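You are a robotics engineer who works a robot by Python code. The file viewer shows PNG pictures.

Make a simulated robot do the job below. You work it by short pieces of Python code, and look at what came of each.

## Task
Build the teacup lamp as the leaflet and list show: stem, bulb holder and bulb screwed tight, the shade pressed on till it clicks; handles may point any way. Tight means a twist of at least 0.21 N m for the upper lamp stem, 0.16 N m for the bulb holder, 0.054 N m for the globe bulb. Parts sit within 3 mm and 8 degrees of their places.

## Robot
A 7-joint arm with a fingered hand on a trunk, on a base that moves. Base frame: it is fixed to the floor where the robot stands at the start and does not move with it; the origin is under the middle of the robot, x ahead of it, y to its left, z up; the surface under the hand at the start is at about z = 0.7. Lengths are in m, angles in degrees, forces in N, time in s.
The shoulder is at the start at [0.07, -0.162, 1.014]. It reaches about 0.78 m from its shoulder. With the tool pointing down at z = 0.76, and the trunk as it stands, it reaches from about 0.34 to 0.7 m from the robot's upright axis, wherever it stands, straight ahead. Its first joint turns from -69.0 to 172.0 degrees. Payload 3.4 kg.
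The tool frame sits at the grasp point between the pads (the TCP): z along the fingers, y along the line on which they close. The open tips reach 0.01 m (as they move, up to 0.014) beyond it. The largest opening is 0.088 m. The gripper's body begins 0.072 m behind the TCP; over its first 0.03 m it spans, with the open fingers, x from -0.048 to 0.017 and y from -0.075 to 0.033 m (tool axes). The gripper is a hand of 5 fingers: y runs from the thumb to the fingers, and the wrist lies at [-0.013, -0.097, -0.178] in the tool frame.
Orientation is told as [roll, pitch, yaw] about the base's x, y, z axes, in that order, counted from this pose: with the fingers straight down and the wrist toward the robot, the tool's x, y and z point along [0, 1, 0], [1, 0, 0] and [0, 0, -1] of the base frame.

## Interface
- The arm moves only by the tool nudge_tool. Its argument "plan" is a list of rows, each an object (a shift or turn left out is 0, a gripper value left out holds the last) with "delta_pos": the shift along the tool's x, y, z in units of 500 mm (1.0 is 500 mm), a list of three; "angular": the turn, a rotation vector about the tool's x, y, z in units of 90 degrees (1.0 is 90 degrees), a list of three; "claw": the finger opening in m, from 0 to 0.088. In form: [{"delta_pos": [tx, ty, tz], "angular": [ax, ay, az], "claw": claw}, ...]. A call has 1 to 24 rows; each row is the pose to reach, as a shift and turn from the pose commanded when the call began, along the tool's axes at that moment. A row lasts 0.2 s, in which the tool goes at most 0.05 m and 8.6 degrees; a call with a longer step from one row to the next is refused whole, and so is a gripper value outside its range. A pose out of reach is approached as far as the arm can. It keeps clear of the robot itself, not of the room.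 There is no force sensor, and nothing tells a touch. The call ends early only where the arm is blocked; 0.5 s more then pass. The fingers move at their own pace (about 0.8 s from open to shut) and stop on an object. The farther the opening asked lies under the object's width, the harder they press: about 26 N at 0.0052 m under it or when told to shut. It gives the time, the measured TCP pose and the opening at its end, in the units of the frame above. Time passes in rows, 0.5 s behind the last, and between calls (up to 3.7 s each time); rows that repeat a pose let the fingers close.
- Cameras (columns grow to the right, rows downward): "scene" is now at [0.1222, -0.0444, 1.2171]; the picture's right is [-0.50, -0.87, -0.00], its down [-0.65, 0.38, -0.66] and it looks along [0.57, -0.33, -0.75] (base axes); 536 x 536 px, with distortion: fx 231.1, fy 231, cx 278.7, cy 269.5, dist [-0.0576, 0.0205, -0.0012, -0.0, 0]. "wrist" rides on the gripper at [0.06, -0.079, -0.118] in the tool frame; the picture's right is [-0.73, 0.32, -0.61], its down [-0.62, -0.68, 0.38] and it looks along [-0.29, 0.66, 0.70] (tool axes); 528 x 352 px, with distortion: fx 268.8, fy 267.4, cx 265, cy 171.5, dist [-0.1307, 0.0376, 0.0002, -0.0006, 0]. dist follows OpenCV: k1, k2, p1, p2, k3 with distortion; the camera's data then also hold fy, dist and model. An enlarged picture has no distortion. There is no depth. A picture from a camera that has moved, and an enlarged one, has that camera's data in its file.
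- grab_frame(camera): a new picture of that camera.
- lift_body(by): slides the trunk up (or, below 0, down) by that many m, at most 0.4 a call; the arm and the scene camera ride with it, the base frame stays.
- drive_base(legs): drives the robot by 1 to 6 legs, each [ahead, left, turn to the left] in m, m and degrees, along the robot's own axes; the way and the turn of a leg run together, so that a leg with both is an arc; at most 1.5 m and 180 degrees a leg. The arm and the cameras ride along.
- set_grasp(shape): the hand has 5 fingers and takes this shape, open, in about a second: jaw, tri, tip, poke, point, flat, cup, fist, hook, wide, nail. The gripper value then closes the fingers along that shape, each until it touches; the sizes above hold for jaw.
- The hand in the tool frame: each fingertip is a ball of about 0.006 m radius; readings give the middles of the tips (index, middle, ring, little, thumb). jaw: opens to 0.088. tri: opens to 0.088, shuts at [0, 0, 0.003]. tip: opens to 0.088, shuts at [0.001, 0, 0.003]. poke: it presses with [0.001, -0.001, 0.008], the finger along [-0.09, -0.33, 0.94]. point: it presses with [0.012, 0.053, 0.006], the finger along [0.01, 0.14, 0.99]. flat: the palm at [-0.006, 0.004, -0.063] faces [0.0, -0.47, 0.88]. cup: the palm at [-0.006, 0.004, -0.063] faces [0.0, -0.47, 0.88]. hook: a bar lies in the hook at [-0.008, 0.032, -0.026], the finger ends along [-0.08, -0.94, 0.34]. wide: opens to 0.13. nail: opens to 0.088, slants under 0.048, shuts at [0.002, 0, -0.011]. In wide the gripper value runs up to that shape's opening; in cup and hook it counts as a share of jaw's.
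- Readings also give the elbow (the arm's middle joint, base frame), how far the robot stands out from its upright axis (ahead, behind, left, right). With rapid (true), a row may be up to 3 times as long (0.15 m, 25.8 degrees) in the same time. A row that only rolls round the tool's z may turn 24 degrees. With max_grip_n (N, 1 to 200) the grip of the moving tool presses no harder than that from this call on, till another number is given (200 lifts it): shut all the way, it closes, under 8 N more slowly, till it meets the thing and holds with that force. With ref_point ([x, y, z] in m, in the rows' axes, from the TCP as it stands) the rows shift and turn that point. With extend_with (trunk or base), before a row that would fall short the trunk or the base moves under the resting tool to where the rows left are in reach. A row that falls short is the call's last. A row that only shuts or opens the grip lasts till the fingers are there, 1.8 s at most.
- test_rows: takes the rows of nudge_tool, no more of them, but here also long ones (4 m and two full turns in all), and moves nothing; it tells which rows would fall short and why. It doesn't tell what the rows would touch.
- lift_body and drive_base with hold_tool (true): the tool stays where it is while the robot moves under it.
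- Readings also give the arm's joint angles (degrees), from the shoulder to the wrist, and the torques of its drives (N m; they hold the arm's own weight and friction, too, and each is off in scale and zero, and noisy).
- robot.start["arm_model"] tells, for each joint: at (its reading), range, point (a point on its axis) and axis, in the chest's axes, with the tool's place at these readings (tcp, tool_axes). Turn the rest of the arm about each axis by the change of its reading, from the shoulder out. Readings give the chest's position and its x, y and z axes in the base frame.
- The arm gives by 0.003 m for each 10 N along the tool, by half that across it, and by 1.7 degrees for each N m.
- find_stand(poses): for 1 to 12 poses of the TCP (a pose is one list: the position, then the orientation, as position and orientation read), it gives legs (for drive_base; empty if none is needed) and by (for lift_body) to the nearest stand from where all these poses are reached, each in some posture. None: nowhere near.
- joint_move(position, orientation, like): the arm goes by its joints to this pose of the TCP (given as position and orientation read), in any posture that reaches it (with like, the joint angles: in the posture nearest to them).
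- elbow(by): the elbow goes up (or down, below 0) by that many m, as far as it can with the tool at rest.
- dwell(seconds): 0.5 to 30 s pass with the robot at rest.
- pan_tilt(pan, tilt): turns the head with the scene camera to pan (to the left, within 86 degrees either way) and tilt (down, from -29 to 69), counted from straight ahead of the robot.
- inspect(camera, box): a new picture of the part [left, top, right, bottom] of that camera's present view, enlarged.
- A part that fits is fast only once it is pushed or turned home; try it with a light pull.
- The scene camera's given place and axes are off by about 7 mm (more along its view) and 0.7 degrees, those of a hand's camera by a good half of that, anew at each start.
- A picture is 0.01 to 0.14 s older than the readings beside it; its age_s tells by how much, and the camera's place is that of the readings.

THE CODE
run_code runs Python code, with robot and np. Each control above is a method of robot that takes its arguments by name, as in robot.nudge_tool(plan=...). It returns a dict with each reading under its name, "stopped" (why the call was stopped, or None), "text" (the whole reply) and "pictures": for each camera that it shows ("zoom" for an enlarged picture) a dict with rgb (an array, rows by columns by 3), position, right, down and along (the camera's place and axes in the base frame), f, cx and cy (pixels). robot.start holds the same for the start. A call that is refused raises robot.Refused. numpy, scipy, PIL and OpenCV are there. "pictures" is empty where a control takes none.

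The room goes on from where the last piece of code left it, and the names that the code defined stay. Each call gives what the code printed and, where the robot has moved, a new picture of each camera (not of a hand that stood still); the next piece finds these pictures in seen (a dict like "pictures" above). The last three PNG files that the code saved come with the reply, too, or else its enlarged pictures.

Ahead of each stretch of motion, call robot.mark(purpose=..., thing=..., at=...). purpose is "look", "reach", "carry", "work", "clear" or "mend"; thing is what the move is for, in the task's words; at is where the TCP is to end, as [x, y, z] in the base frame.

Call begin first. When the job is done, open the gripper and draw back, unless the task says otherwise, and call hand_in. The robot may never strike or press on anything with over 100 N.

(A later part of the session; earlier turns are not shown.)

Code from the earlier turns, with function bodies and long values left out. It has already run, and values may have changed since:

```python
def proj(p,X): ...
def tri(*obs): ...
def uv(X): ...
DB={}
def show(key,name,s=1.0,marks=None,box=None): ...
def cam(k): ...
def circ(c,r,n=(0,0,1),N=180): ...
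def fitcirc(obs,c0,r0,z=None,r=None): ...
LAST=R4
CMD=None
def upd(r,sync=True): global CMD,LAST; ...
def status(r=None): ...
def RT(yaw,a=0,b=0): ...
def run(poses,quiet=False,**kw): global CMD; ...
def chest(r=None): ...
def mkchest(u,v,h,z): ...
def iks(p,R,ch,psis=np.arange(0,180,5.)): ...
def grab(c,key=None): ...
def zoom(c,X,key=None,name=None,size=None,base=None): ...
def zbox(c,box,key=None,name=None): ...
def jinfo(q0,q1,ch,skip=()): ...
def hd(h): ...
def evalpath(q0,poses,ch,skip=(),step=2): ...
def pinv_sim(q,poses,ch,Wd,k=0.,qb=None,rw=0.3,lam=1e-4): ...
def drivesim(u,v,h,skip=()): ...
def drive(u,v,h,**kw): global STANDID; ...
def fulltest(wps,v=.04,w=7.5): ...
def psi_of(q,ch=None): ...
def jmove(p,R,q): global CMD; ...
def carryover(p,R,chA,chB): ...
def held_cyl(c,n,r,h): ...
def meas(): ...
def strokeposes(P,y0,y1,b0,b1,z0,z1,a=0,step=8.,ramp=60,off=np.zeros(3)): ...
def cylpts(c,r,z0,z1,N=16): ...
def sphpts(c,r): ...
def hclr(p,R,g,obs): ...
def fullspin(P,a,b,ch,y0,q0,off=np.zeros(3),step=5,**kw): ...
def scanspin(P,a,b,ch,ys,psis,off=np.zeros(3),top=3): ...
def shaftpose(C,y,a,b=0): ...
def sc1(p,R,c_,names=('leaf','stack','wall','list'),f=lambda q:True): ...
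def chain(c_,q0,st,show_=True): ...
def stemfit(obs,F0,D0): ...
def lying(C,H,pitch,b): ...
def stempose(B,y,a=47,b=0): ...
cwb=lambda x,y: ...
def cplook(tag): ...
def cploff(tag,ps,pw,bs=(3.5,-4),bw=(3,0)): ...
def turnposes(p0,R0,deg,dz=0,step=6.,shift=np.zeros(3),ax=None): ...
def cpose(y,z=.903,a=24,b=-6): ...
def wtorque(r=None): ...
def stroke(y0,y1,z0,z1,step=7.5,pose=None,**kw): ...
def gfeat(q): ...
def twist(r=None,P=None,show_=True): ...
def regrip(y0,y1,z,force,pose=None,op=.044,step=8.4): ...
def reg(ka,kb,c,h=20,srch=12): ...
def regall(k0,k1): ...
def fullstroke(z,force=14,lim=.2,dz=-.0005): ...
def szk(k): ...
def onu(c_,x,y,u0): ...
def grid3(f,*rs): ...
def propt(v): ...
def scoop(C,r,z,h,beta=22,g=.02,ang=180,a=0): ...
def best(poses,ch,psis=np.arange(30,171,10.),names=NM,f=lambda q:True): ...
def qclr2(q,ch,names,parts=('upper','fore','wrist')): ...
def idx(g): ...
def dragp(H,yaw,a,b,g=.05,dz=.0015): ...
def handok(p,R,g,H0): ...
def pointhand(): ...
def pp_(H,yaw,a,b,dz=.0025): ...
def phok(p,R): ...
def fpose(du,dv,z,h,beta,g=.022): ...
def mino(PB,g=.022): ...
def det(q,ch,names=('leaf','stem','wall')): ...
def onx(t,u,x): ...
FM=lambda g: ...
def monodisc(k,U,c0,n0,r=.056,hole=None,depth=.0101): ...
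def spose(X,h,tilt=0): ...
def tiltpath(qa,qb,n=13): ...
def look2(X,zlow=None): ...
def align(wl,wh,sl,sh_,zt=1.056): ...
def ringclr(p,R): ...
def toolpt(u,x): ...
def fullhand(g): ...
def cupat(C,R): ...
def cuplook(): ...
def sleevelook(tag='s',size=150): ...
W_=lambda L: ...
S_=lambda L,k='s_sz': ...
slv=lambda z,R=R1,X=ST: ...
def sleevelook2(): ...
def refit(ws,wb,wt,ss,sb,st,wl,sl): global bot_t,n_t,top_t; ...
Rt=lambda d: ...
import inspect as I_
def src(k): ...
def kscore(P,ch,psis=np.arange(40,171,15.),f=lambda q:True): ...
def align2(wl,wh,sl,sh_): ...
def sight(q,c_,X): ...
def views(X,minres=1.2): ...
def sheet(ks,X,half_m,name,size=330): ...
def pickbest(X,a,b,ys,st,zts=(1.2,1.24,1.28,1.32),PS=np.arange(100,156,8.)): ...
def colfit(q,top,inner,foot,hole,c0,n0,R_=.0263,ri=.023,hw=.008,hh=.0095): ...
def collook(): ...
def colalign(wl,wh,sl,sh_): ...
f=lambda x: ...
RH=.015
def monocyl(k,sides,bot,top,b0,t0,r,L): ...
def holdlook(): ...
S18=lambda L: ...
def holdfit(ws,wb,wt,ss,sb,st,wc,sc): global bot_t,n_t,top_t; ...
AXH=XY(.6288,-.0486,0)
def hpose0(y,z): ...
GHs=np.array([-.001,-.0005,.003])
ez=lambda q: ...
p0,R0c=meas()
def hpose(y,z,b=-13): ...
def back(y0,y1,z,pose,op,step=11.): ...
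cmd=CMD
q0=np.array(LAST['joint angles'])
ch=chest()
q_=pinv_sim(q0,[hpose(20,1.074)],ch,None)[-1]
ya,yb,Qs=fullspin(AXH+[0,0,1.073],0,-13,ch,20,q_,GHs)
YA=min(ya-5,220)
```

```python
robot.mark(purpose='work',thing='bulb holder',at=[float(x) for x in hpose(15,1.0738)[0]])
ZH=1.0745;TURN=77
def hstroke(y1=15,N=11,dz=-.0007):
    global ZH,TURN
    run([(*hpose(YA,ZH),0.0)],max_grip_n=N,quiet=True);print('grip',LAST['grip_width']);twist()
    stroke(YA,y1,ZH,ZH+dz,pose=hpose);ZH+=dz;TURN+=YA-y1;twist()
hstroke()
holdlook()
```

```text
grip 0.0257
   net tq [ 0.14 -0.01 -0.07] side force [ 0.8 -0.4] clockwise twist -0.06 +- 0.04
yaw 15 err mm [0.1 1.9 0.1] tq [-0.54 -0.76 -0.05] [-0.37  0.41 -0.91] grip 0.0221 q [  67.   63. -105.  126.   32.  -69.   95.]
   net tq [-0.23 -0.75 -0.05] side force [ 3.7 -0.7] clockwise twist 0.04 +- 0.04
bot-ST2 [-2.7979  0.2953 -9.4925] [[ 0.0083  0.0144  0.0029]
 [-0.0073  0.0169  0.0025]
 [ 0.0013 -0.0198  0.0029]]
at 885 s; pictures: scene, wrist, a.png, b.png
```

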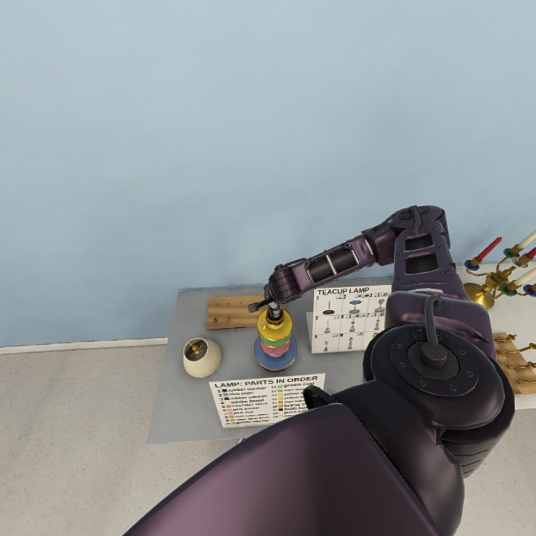

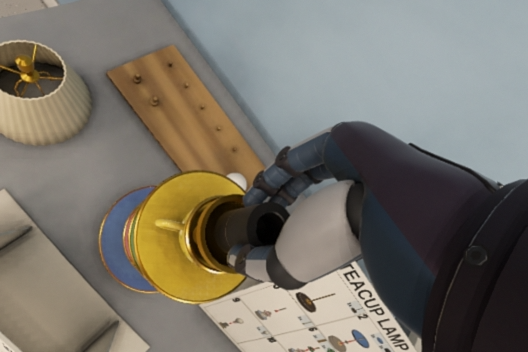

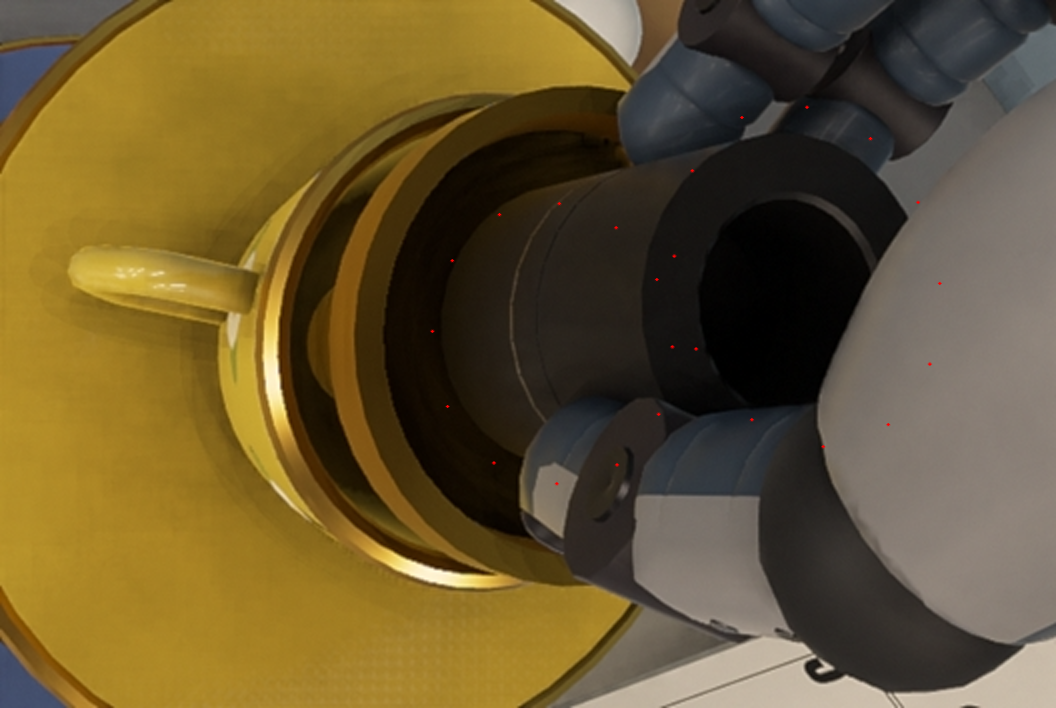

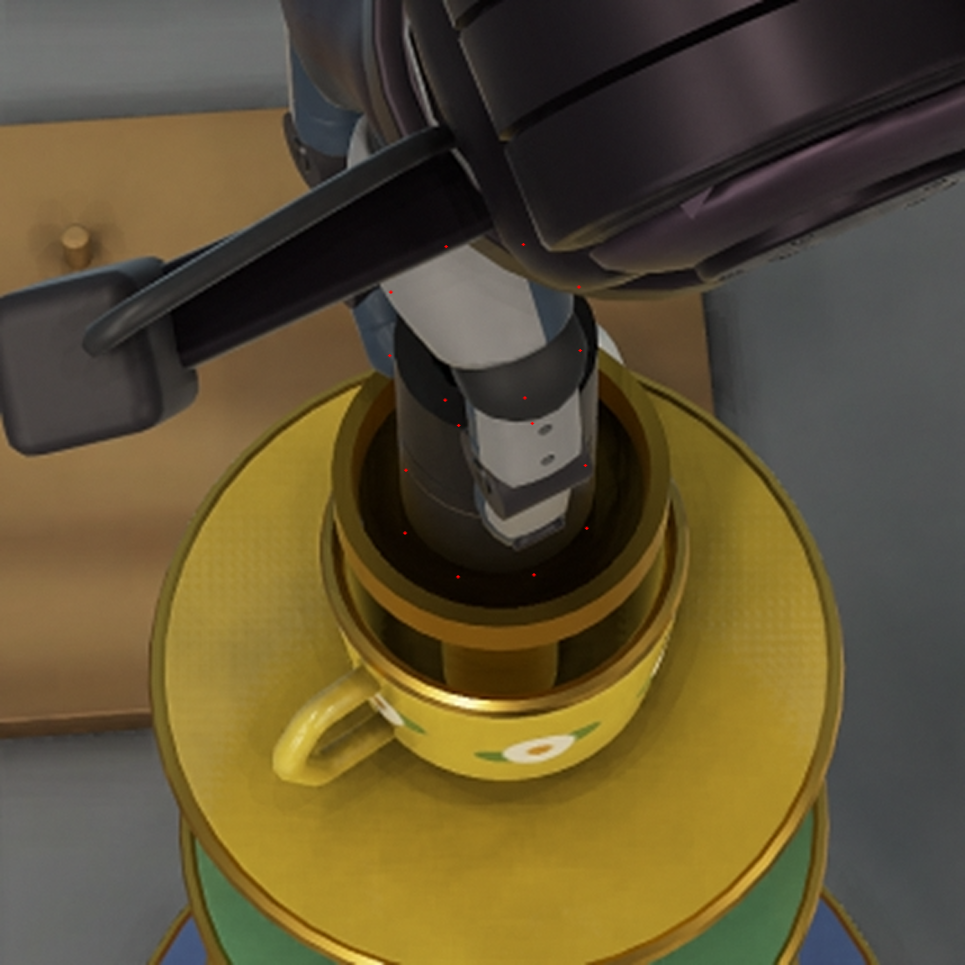

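```python
def hback(y1=15):
    run([(*hpose(y1,ZH),0.044)],max_grip_n=200,quiet=True)
    back(y1,YA,ZH,hpose,.044)
grab('scene','hs0');zoom('scene',AXH+[0,0,1.06],'hz0',base=DB['hs0'],size=50)
for k in (1,2):
    hback();hstroke()
    grab('scene','hs%d'%k);zoom('scene',AXH+[0,0,1.06],'hz%d'%k,base=DB['hs%d'%k],size=50)
    if twist(show_=False)>.15: break
print(TURN,ZH)
holdlook()
```

```text
grip 0.0249
   net tq [ 0.25 -0.1  -0.04] side force [ 0.9 -1.1] clockwise twist -0.04 +- 0.04
yaw 15 err mm [-1.8 -0.   0.1] tq [-0.6  -1.11 -0.08] [-0.36  0.4  -0.91] grip 0.0225 q [  68.   63. -106.  126.   33.  -69.   95.]
   net tq [-0.3  -1.1  -0.08] side force [ 5.5 -0.8] clockwise twist 0.06 +- 0.04
grip 0.0243
   net tq [ 0.12 -0.01 -0.07] side force [ 0.7 -0.4] clockwise twist -0.07 +- 0.04
yaw 15 err mm [-1.4  1.8 -0.7] tq [-0.49 -0.61 -0.1 ] [-0.36  0.4  -0.91] grip 0.0224 q [  67.   63. -105.  126.   33.  -70.   95.]
   net tq [-0.18 -0.6  -0.1 ] side force [ 3.1 -0.5] clockwise twist -0.03 +- 0.04
677 1.0724000000000002
bot-ST2 [ -4.4565  -0.0426 -11.6553] [[ 0.0071  0.0158  0.0031]
 [-0.0074  0.0181  0.0039]
 [ 0.     -0.0195  0.0021]]
at 913 s; pictures: scene, wrist, a.png, b.png
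```

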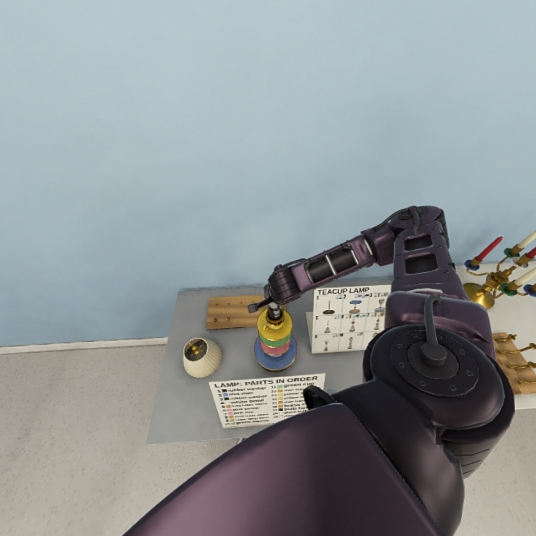

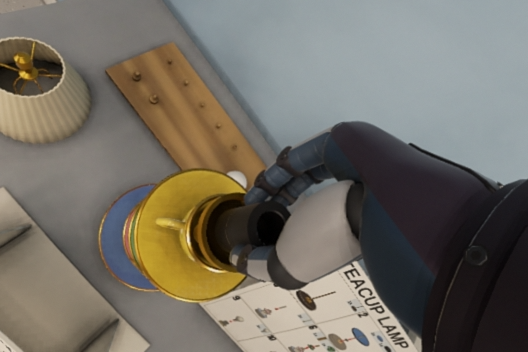

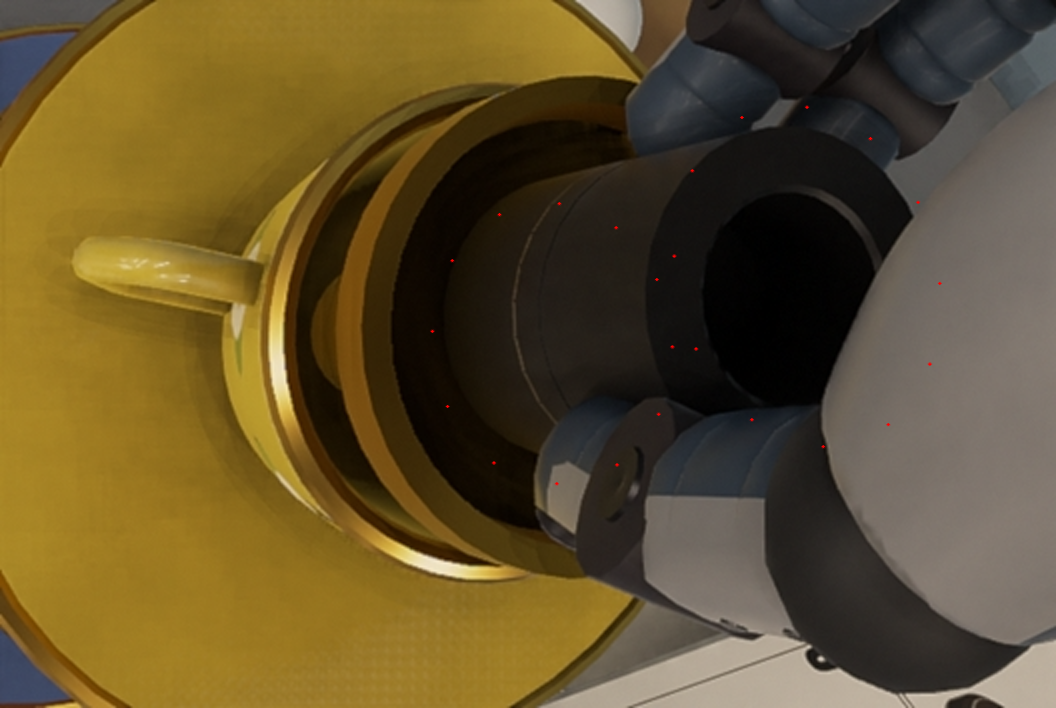

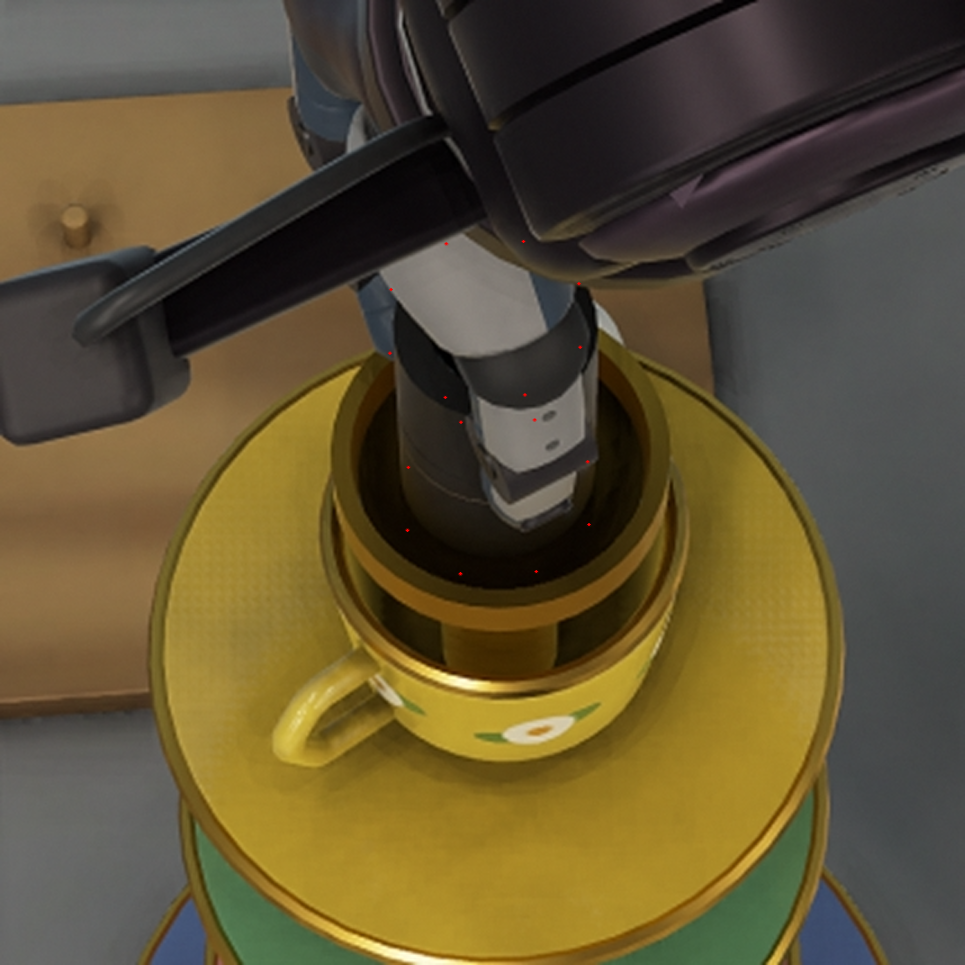

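```python
from PIL import Image
import cv2
ims=[DB['hz%d'%k]['rgb'] for k in range(3)]
print(ims[0].shape, DB['hz0'].keys())
def br(im,g=.55): return (255*(im/255.)**g).astype(np.uint8)
H,W=ims[0].shape[:2]
cr=[br(im[int(H*.25):int(H*.75),int(W*.3):int(W*.75)]) for im in ims]
out=np.hstack(cr);Image.fromarray(out).resize((out.shape[1]*2,out.shape[0]*2),Image.BICUBIC).save('a.png')
c=cam('hz0');print(proj(c,np.array([AXH+[0,0,1.06],AXH+[0,0,1.061]])))
```

```text
(536, 536, 3) dict_keys(['position', 'right', 'down', 'along', 'f', 'cx', 'cy', 'age_s', 'rgb', 'cam', 'stand'])
[[275.0247 275.3612]
 [274.9916 273.6418]]
at 913 s; pictures: a.png
```

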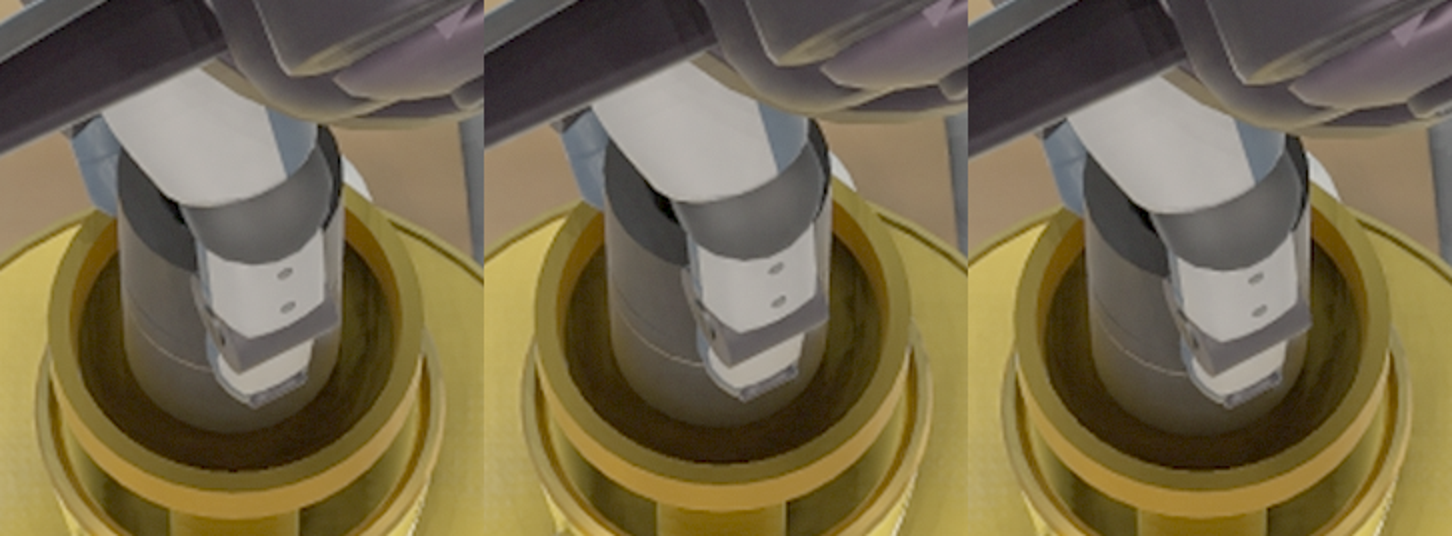

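```python
for k in (3,4):
    hback();hstroke()
    grab('scene','hs%d'%k);zoom('scene',AXH+[0,0,1.06],'hz%d'%k,base=DB['hs%d'%k],size=50)
    if twist(show_=False)>.15: break
print(TURN,ZH,np.array(LAST['fingertips'])[[0,1,4]])
def hstrip(ks):
    ims=[DB['hz%d'%k]['rgb'] for k in ks];cr=[br(im[int(H*.25):int(H*.75),int(W*.3):int(W*.75)]) for im in ims]
    out=np.hstack(cr);Image.fromarray(out).resize((out.shape[1]*2,out.shape[0]*2),Image.BICUBIC).save('a.png')
hstrip(range(k-2,k+1))
```

```text
grip 0.0237
   net tq [0.16 0.07 0.04] side force [ 0.7 -0.2] clockwise twist 0.06 +- 0.04
yaw 15 err mm [-0.3 -0.1 -0.1] tq [-0.33 -0.17  0.01] [-0.36  0.41 -0.91] grip 0.0227 q [  67.   63. -105.  126.   32.  -69.   95.]
   net tq [-0.02 -0.16  0.01] side force [ 0.7 -0.1] clockwise twist 0.03 +- 0.04
grip 0.0244
   net tq [ 0.06  0.03 -0.03] side force [ 0.4 -0.1] clockwise twist -0.02 +- 0.04
yaw 15 err mm [-0.2  0.1  0.3] tq [ 0.06 -0.36 -0.05] [-0.37  0.41 -0.91] grip 0.0221 q [  67.   63. -106.  126.   32.  -69.   95.]
   net tq [ 0.37 -0.35 -0.05] side force [1.5 2.2] clockwise twist 0.03 +- 0.04
1077 1.0710000000000004 [[ 0.0068  0.0172  0.0029]
 [-0.007   0.0177  0.0037]
 [ 0.001  -0.0184  0.0025]]
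at 941 s; pictures: scene, wrist, a.png
```

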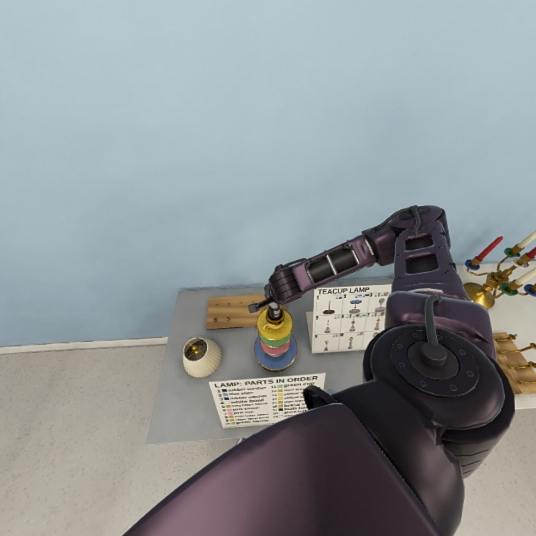

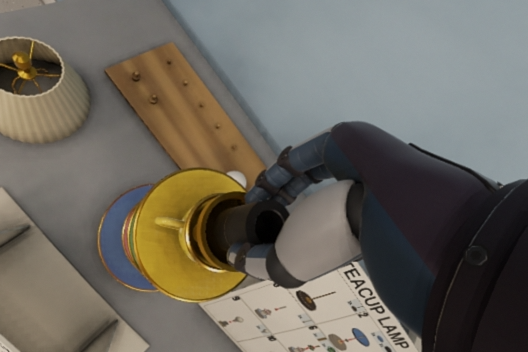

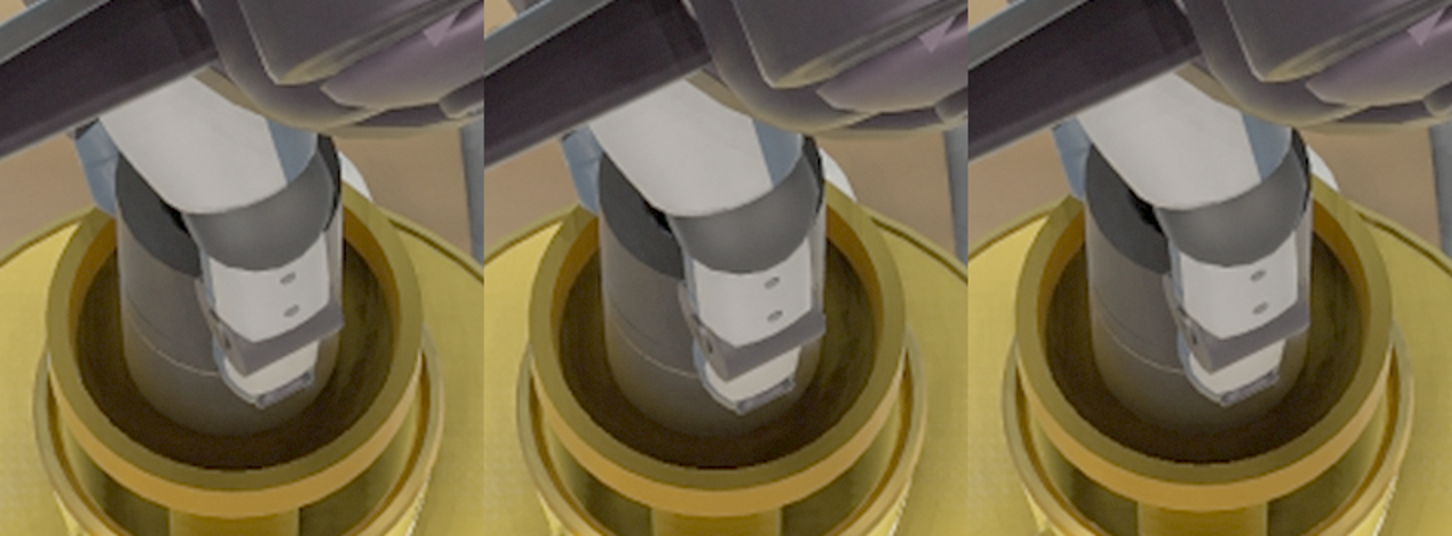

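```python
for k in (5,6):
    hback();hstroke()
    grab('scene','hs%d'%k);zoom('scene',AXH+[0,0,1.06],'hz%d'%k,base=DB['hs%d'%k],size=50)
    if twist(show_=False)>.12: break
print(TURN,ZH,np.array(LAST['fingertips'])[[0,1,4]])
hstrip(range(k-2,k+1))
```

```text
grip 0.0247
   net tq [-0.07  0.22 -0.08] side force [0.5 1.1] clockwise twist -0.05 +- 0.04
yaw 15 err mm [-1.2 -0.  -1.2] tq [ 0.17 -0.67 -0.08] [-0.37  0.41 -0.91] grip 0.023 q [  66.   63. -105.  126.   32.  -69.   95.]
   net tq [ 0.48 -0.66 -0.08] side force [2.9 3. ] clockwise twist 0.06 +- 0.04
grip 0.0236
   net tq [ 0.21  0.08 -0.04] side force [ 1.2 -0.3] clockwise twist -0.02 +- 0.04
yaw 15 err mm [-0.3 -0.5 -0.3] tq [-0.04 -0.81  0.  ] [-0.36  0.41 -0.91] grip 0.023 q [  65.   63. -104.  126.   32.  -69.   94.]
   net tq [ 0.27 -0.81 -0.  ] side force [3.5 1.9] clockwise twist 0.14 +- 0.04
1477 1.0696000000000006 [[ 0.0083  0.0159  0.0036]
 [-0.0075  0.0182  0.003 ]
 [-0.0003 -0.0189  0.0018]]
at 969 s; pictures: scene, wrist, a.png
```

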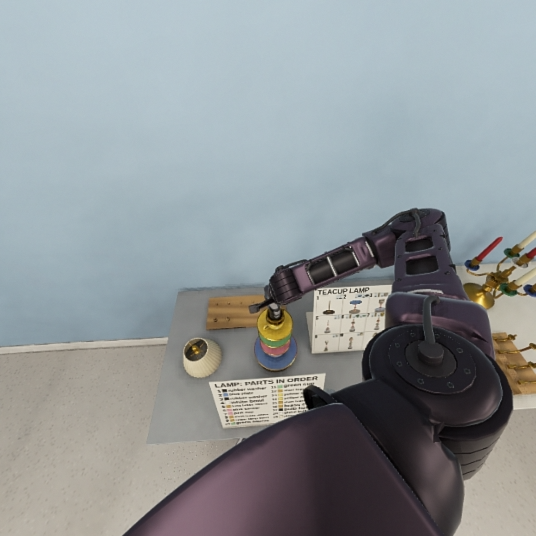

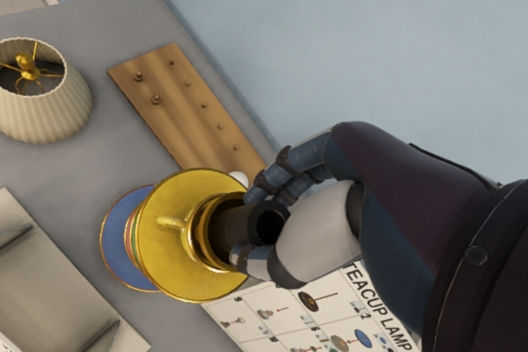

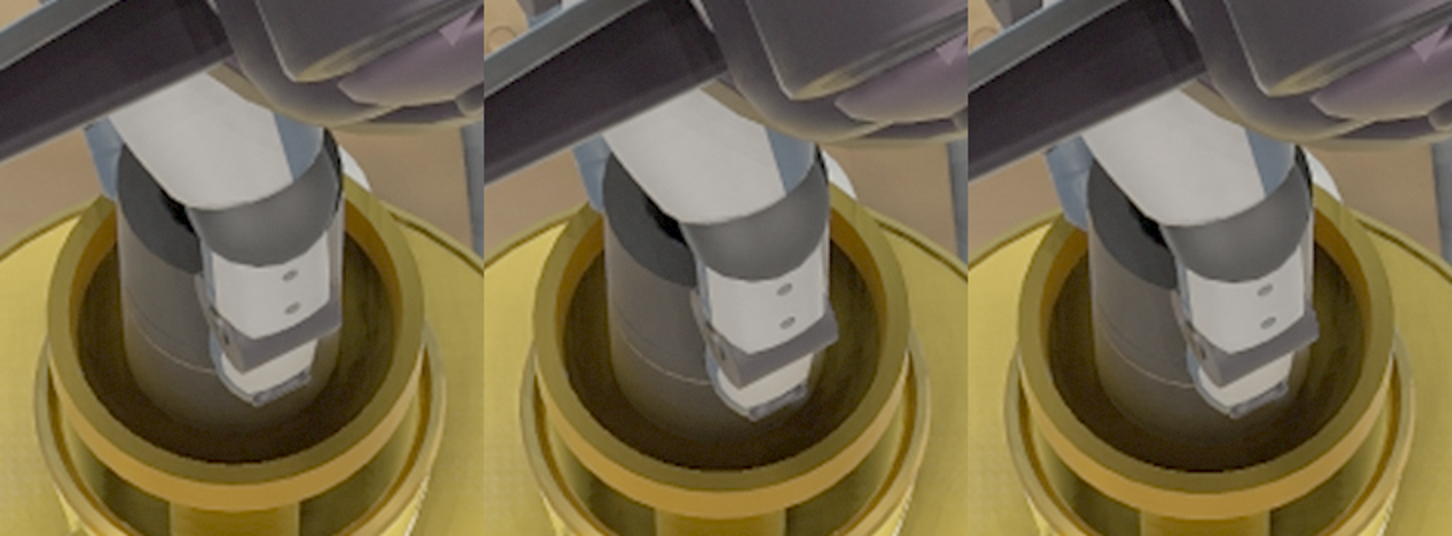

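```python
hback();twist()
run([(*hpose(YA,ZH),0.0)],max_grip_n=12,quiet=True);print('grip',LAST['grip_width']);twist()
grab('wrist','t_w0');zbox('wrist',[200,180,310,270],'t_wz0')
y=YA
for y1 in (175,135):
    stroke(y,y1,ZH,ZH,pose=hpose);TURN+=y-y1;y=y1;tw=twist();print(np.array(LAST['fingertips'])[[0,1,4]])
    if tw>.22: break
grab('wrist','t_w1');zbox('wrist',[200,180,310,270],'t_wz1')
Image.fromarray(np.hstack([br(DB[k_]['rgb']) for k_ in ('t_wz0','t_wz1')])).save('a.png')
```

```text
net tq [-0.03 -0.1   0.01] side force [-0.4 -0.3] clockwise twist -0.01 +- 0.04
grip 0.0246
   net tq [ 0.29  0.19 -0.05] side force [ 1.8 -0.1] clockwise twist -0.00 +- 0.04
yaw 175 err mm [-0.4 -2.1  1.4] tq [0.63 0.73 0.08] [-0.55 -0.39 -0.91] grip 0.0222 q [  84.   52. -120.  102.  105.  -61. -105.]
   net tq [0.35 0.84 0.08] side force [4.1 0.5] clockwise twist 0.21 +- 0.04
[[ 0.0088  0.0143  0.0036]
 [-0.0071  0.0173  0.0033]
 [-0.003  -0.0204  0.0024]]
yaw 135 err mm [-2.2 -0.5 -0.5] tq [0.32 1.   0.23] [-0.55 -0.39 -0.91] grip 0.0214 q [  83.   58. -120.  106.  102.  -45.  -70.]
   net tq [0.08 0.91 0.23] side force [ 3.8 -0. ] clockwise twist 0.36 +- 0.05
[[ 0.0088  0.0143  0.0036]
 [-0.0071  0.0173  0.0033]
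 [-0.0021 -0.0195  0.0021]]
at 981 s; pictures: scene, wrist, a.png
```

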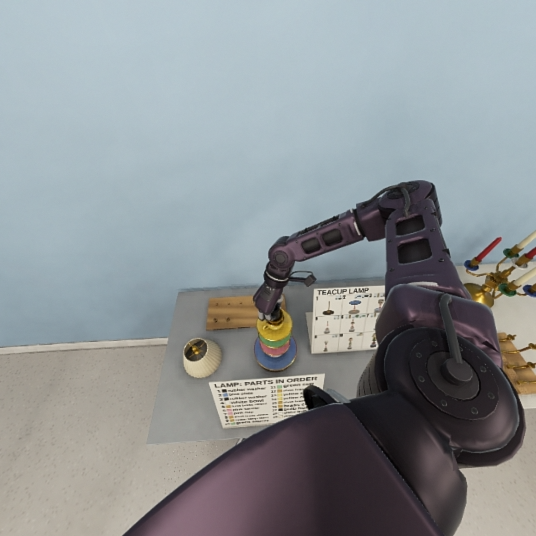

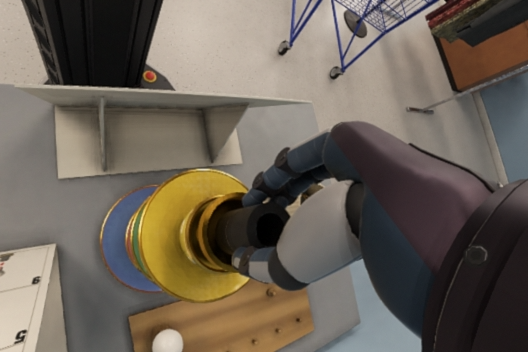

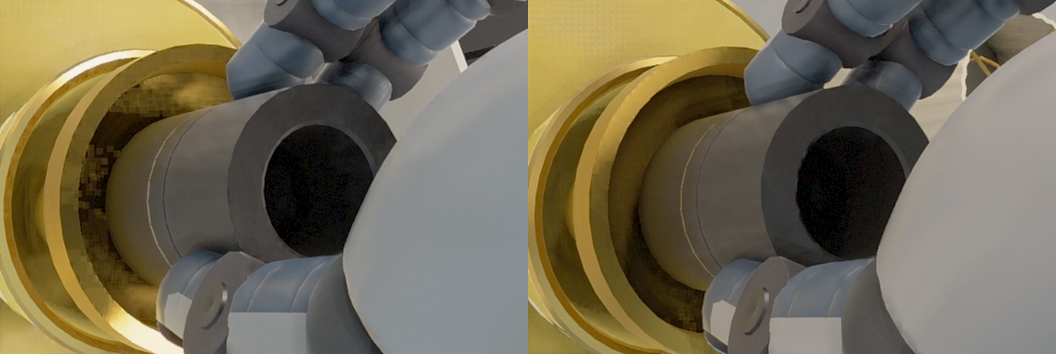

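```python
robot.mark(purpose='clear',thing='bulb holder',at=[float(x) for x in hpose(135,ZH)[0]])
run([(*hpose(135,ZH),0.05)],max_grip_n=200);twist()
HELD=None
grab('wrist','u_w');grab('scene','u_s');zbox('wrist',[170,170,320,290],'u_wz');zoom('scene',AXH+[0,0,1.06],'u_sz',base=DB['u_s'],size=50)
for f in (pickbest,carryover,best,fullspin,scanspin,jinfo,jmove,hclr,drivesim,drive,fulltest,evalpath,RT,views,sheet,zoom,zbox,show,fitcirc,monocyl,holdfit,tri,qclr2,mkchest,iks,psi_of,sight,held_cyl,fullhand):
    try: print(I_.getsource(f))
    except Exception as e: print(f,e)
```

```text
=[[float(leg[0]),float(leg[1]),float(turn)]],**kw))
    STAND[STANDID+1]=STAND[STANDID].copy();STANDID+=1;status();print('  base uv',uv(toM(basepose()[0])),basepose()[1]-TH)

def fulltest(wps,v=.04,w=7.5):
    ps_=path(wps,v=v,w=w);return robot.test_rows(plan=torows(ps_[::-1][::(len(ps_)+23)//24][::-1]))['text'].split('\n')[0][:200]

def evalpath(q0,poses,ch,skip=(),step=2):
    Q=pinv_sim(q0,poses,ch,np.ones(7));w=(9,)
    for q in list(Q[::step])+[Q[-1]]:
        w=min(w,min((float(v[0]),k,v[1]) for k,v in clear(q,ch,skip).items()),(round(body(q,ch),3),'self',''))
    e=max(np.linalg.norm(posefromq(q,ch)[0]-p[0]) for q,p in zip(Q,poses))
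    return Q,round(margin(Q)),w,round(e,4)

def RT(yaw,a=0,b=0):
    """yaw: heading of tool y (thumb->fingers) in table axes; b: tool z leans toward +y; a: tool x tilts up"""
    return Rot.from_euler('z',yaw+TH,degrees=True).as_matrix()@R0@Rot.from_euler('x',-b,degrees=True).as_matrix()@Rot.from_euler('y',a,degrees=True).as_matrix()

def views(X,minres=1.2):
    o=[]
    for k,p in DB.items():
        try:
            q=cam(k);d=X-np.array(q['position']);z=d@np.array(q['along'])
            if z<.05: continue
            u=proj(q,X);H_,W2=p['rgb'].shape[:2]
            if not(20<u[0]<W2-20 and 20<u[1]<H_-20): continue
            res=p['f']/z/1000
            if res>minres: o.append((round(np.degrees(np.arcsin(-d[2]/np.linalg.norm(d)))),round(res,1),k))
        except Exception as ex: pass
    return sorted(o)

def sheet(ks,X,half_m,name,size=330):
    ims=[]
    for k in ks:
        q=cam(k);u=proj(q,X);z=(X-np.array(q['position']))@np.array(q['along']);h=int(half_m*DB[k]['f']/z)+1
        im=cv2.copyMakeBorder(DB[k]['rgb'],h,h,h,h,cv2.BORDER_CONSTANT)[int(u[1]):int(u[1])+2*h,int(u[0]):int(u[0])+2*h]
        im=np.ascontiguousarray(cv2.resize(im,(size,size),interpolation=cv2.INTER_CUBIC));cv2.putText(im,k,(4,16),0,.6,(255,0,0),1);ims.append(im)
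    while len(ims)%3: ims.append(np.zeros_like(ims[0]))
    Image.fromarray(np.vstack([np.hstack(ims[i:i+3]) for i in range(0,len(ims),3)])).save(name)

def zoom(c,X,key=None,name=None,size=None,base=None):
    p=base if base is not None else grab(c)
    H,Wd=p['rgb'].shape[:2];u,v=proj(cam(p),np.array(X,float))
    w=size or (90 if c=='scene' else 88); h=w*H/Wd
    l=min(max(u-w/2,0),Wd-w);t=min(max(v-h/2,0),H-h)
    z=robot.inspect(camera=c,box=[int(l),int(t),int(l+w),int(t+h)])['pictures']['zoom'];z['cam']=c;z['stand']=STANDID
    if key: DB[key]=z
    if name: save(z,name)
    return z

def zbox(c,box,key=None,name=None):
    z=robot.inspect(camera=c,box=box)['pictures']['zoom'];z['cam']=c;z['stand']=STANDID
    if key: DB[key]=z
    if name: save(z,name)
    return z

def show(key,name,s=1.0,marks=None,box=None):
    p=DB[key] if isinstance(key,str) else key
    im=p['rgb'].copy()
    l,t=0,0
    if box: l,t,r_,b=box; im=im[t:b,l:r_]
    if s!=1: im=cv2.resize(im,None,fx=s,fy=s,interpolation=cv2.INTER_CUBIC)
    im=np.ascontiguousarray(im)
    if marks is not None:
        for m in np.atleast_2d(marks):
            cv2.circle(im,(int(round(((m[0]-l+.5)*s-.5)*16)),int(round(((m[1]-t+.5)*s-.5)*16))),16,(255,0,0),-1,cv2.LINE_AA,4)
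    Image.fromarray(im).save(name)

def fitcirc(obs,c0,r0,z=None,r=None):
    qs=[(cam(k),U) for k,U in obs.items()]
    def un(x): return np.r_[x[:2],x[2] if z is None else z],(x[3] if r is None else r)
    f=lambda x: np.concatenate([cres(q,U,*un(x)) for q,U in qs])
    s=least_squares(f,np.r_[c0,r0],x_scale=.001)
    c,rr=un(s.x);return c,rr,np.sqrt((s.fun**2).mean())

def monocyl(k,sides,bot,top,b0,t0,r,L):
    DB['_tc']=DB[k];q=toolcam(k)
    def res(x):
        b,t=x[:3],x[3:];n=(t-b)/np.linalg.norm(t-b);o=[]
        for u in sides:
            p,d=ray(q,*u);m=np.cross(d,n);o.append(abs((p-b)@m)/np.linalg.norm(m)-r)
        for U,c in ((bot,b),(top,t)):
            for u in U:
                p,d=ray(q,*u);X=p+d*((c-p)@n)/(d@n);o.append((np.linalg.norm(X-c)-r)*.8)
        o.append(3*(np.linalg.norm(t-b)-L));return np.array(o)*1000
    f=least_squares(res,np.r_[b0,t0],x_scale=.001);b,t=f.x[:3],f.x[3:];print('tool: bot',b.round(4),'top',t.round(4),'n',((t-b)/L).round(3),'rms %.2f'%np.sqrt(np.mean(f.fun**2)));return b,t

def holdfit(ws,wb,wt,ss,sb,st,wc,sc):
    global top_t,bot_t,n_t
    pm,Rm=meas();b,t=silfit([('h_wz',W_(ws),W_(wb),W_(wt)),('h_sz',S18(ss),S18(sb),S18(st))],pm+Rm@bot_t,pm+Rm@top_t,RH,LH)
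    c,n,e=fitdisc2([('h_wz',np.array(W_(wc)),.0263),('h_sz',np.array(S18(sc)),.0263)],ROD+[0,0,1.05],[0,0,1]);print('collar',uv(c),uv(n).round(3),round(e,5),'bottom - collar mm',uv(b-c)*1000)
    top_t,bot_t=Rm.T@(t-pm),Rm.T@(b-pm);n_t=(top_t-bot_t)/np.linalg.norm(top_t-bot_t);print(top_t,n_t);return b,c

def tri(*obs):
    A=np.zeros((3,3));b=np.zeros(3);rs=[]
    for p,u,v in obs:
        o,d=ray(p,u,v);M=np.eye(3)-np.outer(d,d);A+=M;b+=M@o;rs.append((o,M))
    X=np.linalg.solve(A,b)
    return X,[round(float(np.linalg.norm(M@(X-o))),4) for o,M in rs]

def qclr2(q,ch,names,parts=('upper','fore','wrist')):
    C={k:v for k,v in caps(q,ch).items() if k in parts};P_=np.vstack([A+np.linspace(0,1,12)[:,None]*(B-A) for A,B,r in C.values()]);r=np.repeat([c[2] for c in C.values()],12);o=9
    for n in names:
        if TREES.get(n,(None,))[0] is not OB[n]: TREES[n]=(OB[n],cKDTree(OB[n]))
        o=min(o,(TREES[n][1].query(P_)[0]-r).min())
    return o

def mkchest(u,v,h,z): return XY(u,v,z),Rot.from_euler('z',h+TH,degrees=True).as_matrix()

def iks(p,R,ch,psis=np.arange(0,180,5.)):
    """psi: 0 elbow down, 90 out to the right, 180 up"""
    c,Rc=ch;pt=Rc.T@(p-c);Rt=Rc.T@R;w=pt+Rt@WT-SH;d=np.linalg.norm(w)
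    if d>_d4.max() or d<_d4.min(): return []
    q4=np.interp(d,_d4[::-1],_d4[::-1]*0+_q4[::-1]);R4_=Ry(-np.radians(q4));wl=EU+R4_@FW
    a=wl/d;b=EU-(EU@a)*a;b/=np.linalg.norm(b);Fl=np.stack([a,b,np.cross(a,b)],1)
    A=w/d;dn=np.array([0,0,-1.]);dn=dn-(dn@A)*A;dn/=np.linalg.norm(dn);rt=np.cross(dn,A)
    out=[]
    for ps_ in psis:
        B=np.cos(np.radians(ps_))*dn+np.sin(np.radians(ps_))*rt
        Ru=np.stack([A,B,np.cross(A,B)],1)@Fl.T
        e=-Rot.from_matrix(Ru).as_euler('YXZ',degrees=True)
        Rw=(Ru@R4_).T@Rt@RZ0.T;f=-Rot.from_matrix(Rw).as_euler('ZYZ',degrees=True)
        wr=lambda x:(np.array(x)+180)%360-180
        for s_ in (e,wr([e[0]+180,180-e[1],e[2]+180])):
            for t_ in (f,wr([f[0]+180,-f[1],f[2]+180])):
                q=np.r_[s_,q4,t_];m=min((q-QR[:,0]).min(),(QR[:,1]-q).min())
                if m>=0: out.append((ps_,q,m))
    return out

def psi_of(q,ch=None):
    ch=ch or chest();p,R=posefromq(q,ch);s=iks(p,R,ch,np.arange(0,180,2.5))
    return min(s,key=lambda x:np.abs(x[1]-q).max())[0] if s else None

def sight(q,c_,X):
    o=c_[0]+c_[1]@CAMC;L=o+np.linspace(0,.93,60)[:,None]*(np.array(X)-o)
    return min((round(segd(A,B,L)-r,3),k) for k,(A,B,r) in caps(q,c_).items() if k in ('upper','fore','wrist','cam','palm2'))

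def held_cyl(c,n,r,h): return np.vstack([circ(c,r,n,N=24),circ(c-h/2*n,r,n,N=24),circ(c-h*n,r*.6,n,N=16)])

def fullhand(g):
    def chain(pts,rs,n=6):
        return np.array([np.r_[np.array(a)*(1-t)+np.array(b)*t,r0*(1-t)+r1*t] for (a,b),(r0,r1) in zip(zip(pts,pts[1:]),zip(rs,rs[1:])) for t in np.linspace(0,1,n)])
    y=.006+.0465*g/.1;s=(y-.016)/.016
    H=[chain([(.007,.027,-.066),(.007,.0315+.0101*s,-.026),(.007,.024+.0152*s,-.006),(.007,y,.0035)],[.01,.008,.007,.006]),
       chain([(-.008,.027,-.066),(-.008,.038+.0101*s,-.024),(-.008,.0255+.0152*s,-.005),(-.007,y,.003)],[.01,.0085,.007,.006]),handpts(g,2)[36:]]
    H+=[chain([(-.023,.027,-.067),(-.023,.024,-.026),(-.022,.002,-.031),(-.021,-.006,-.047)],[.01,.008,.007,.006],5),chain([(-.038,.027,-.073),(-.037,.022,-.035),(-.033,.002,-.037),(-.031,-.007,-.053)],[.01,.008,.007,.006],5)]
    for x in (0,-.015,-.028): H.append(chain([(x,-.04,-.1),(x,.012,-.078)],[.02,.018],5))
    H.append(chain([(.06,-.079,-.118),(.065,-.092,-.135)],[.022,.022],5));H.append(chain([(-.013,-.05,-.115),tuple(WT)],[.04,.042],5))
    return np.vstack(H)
at 983 s; pictures: scene, wrist, 1985_zoom.png, 1986_zoom.png
```

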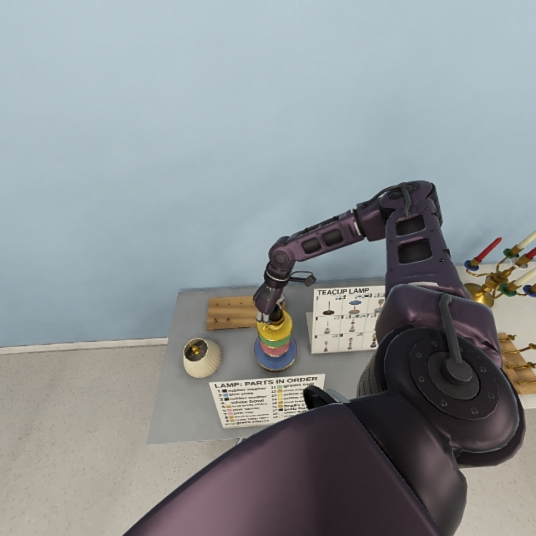

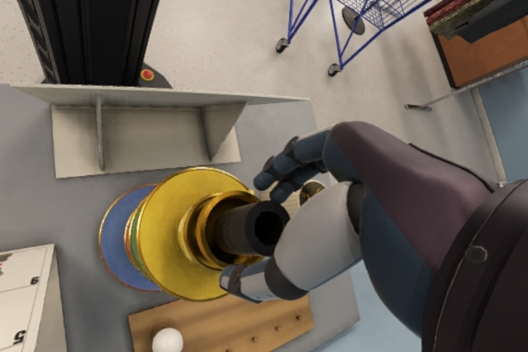

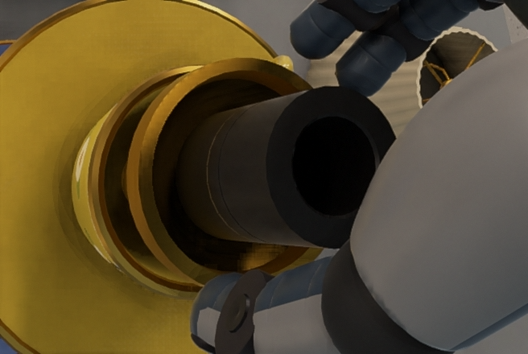

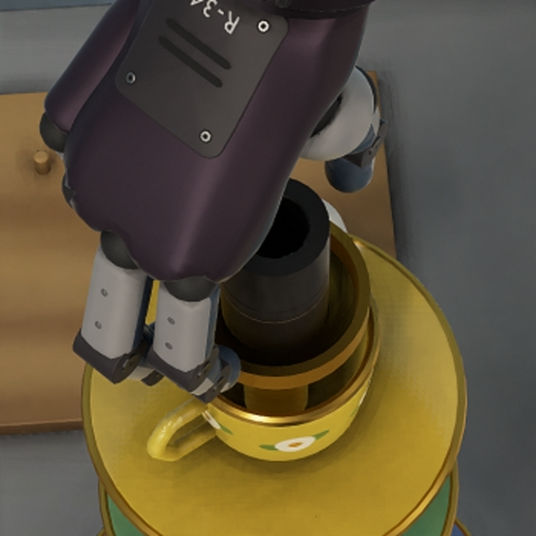

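```python
twist();status()
```

```text
net tq [ 0.09 -0.01 -0.03] side force [-0.  -0.8] clockwise twist -0.05 +- 0.05
t 982.7 stop None pos [ 0.5757 -0.2524  1.0724] uv [ 0.6268 -0.0479  1.0724] ori [0.2, 12.9, 115.4] grip 0.0507 tri
  q [83.0, 58.5, -120.2, 105.7, 101.9, -44.9, -69.7] tq [8.65, 1.08, 3.59, 0.81, 0.33, 0.09, -0.03] elbow uv [ 0.6147 -0.2816  1.4177] base [0.1698, -0.1127, 10.4] chest z 1.4549
  meas-cmd mm [-0.3  0.7 -0. ] deg [ 0.01  0.22 -0.34]
at 983 s; pictures: none, as the robot has not moved
```

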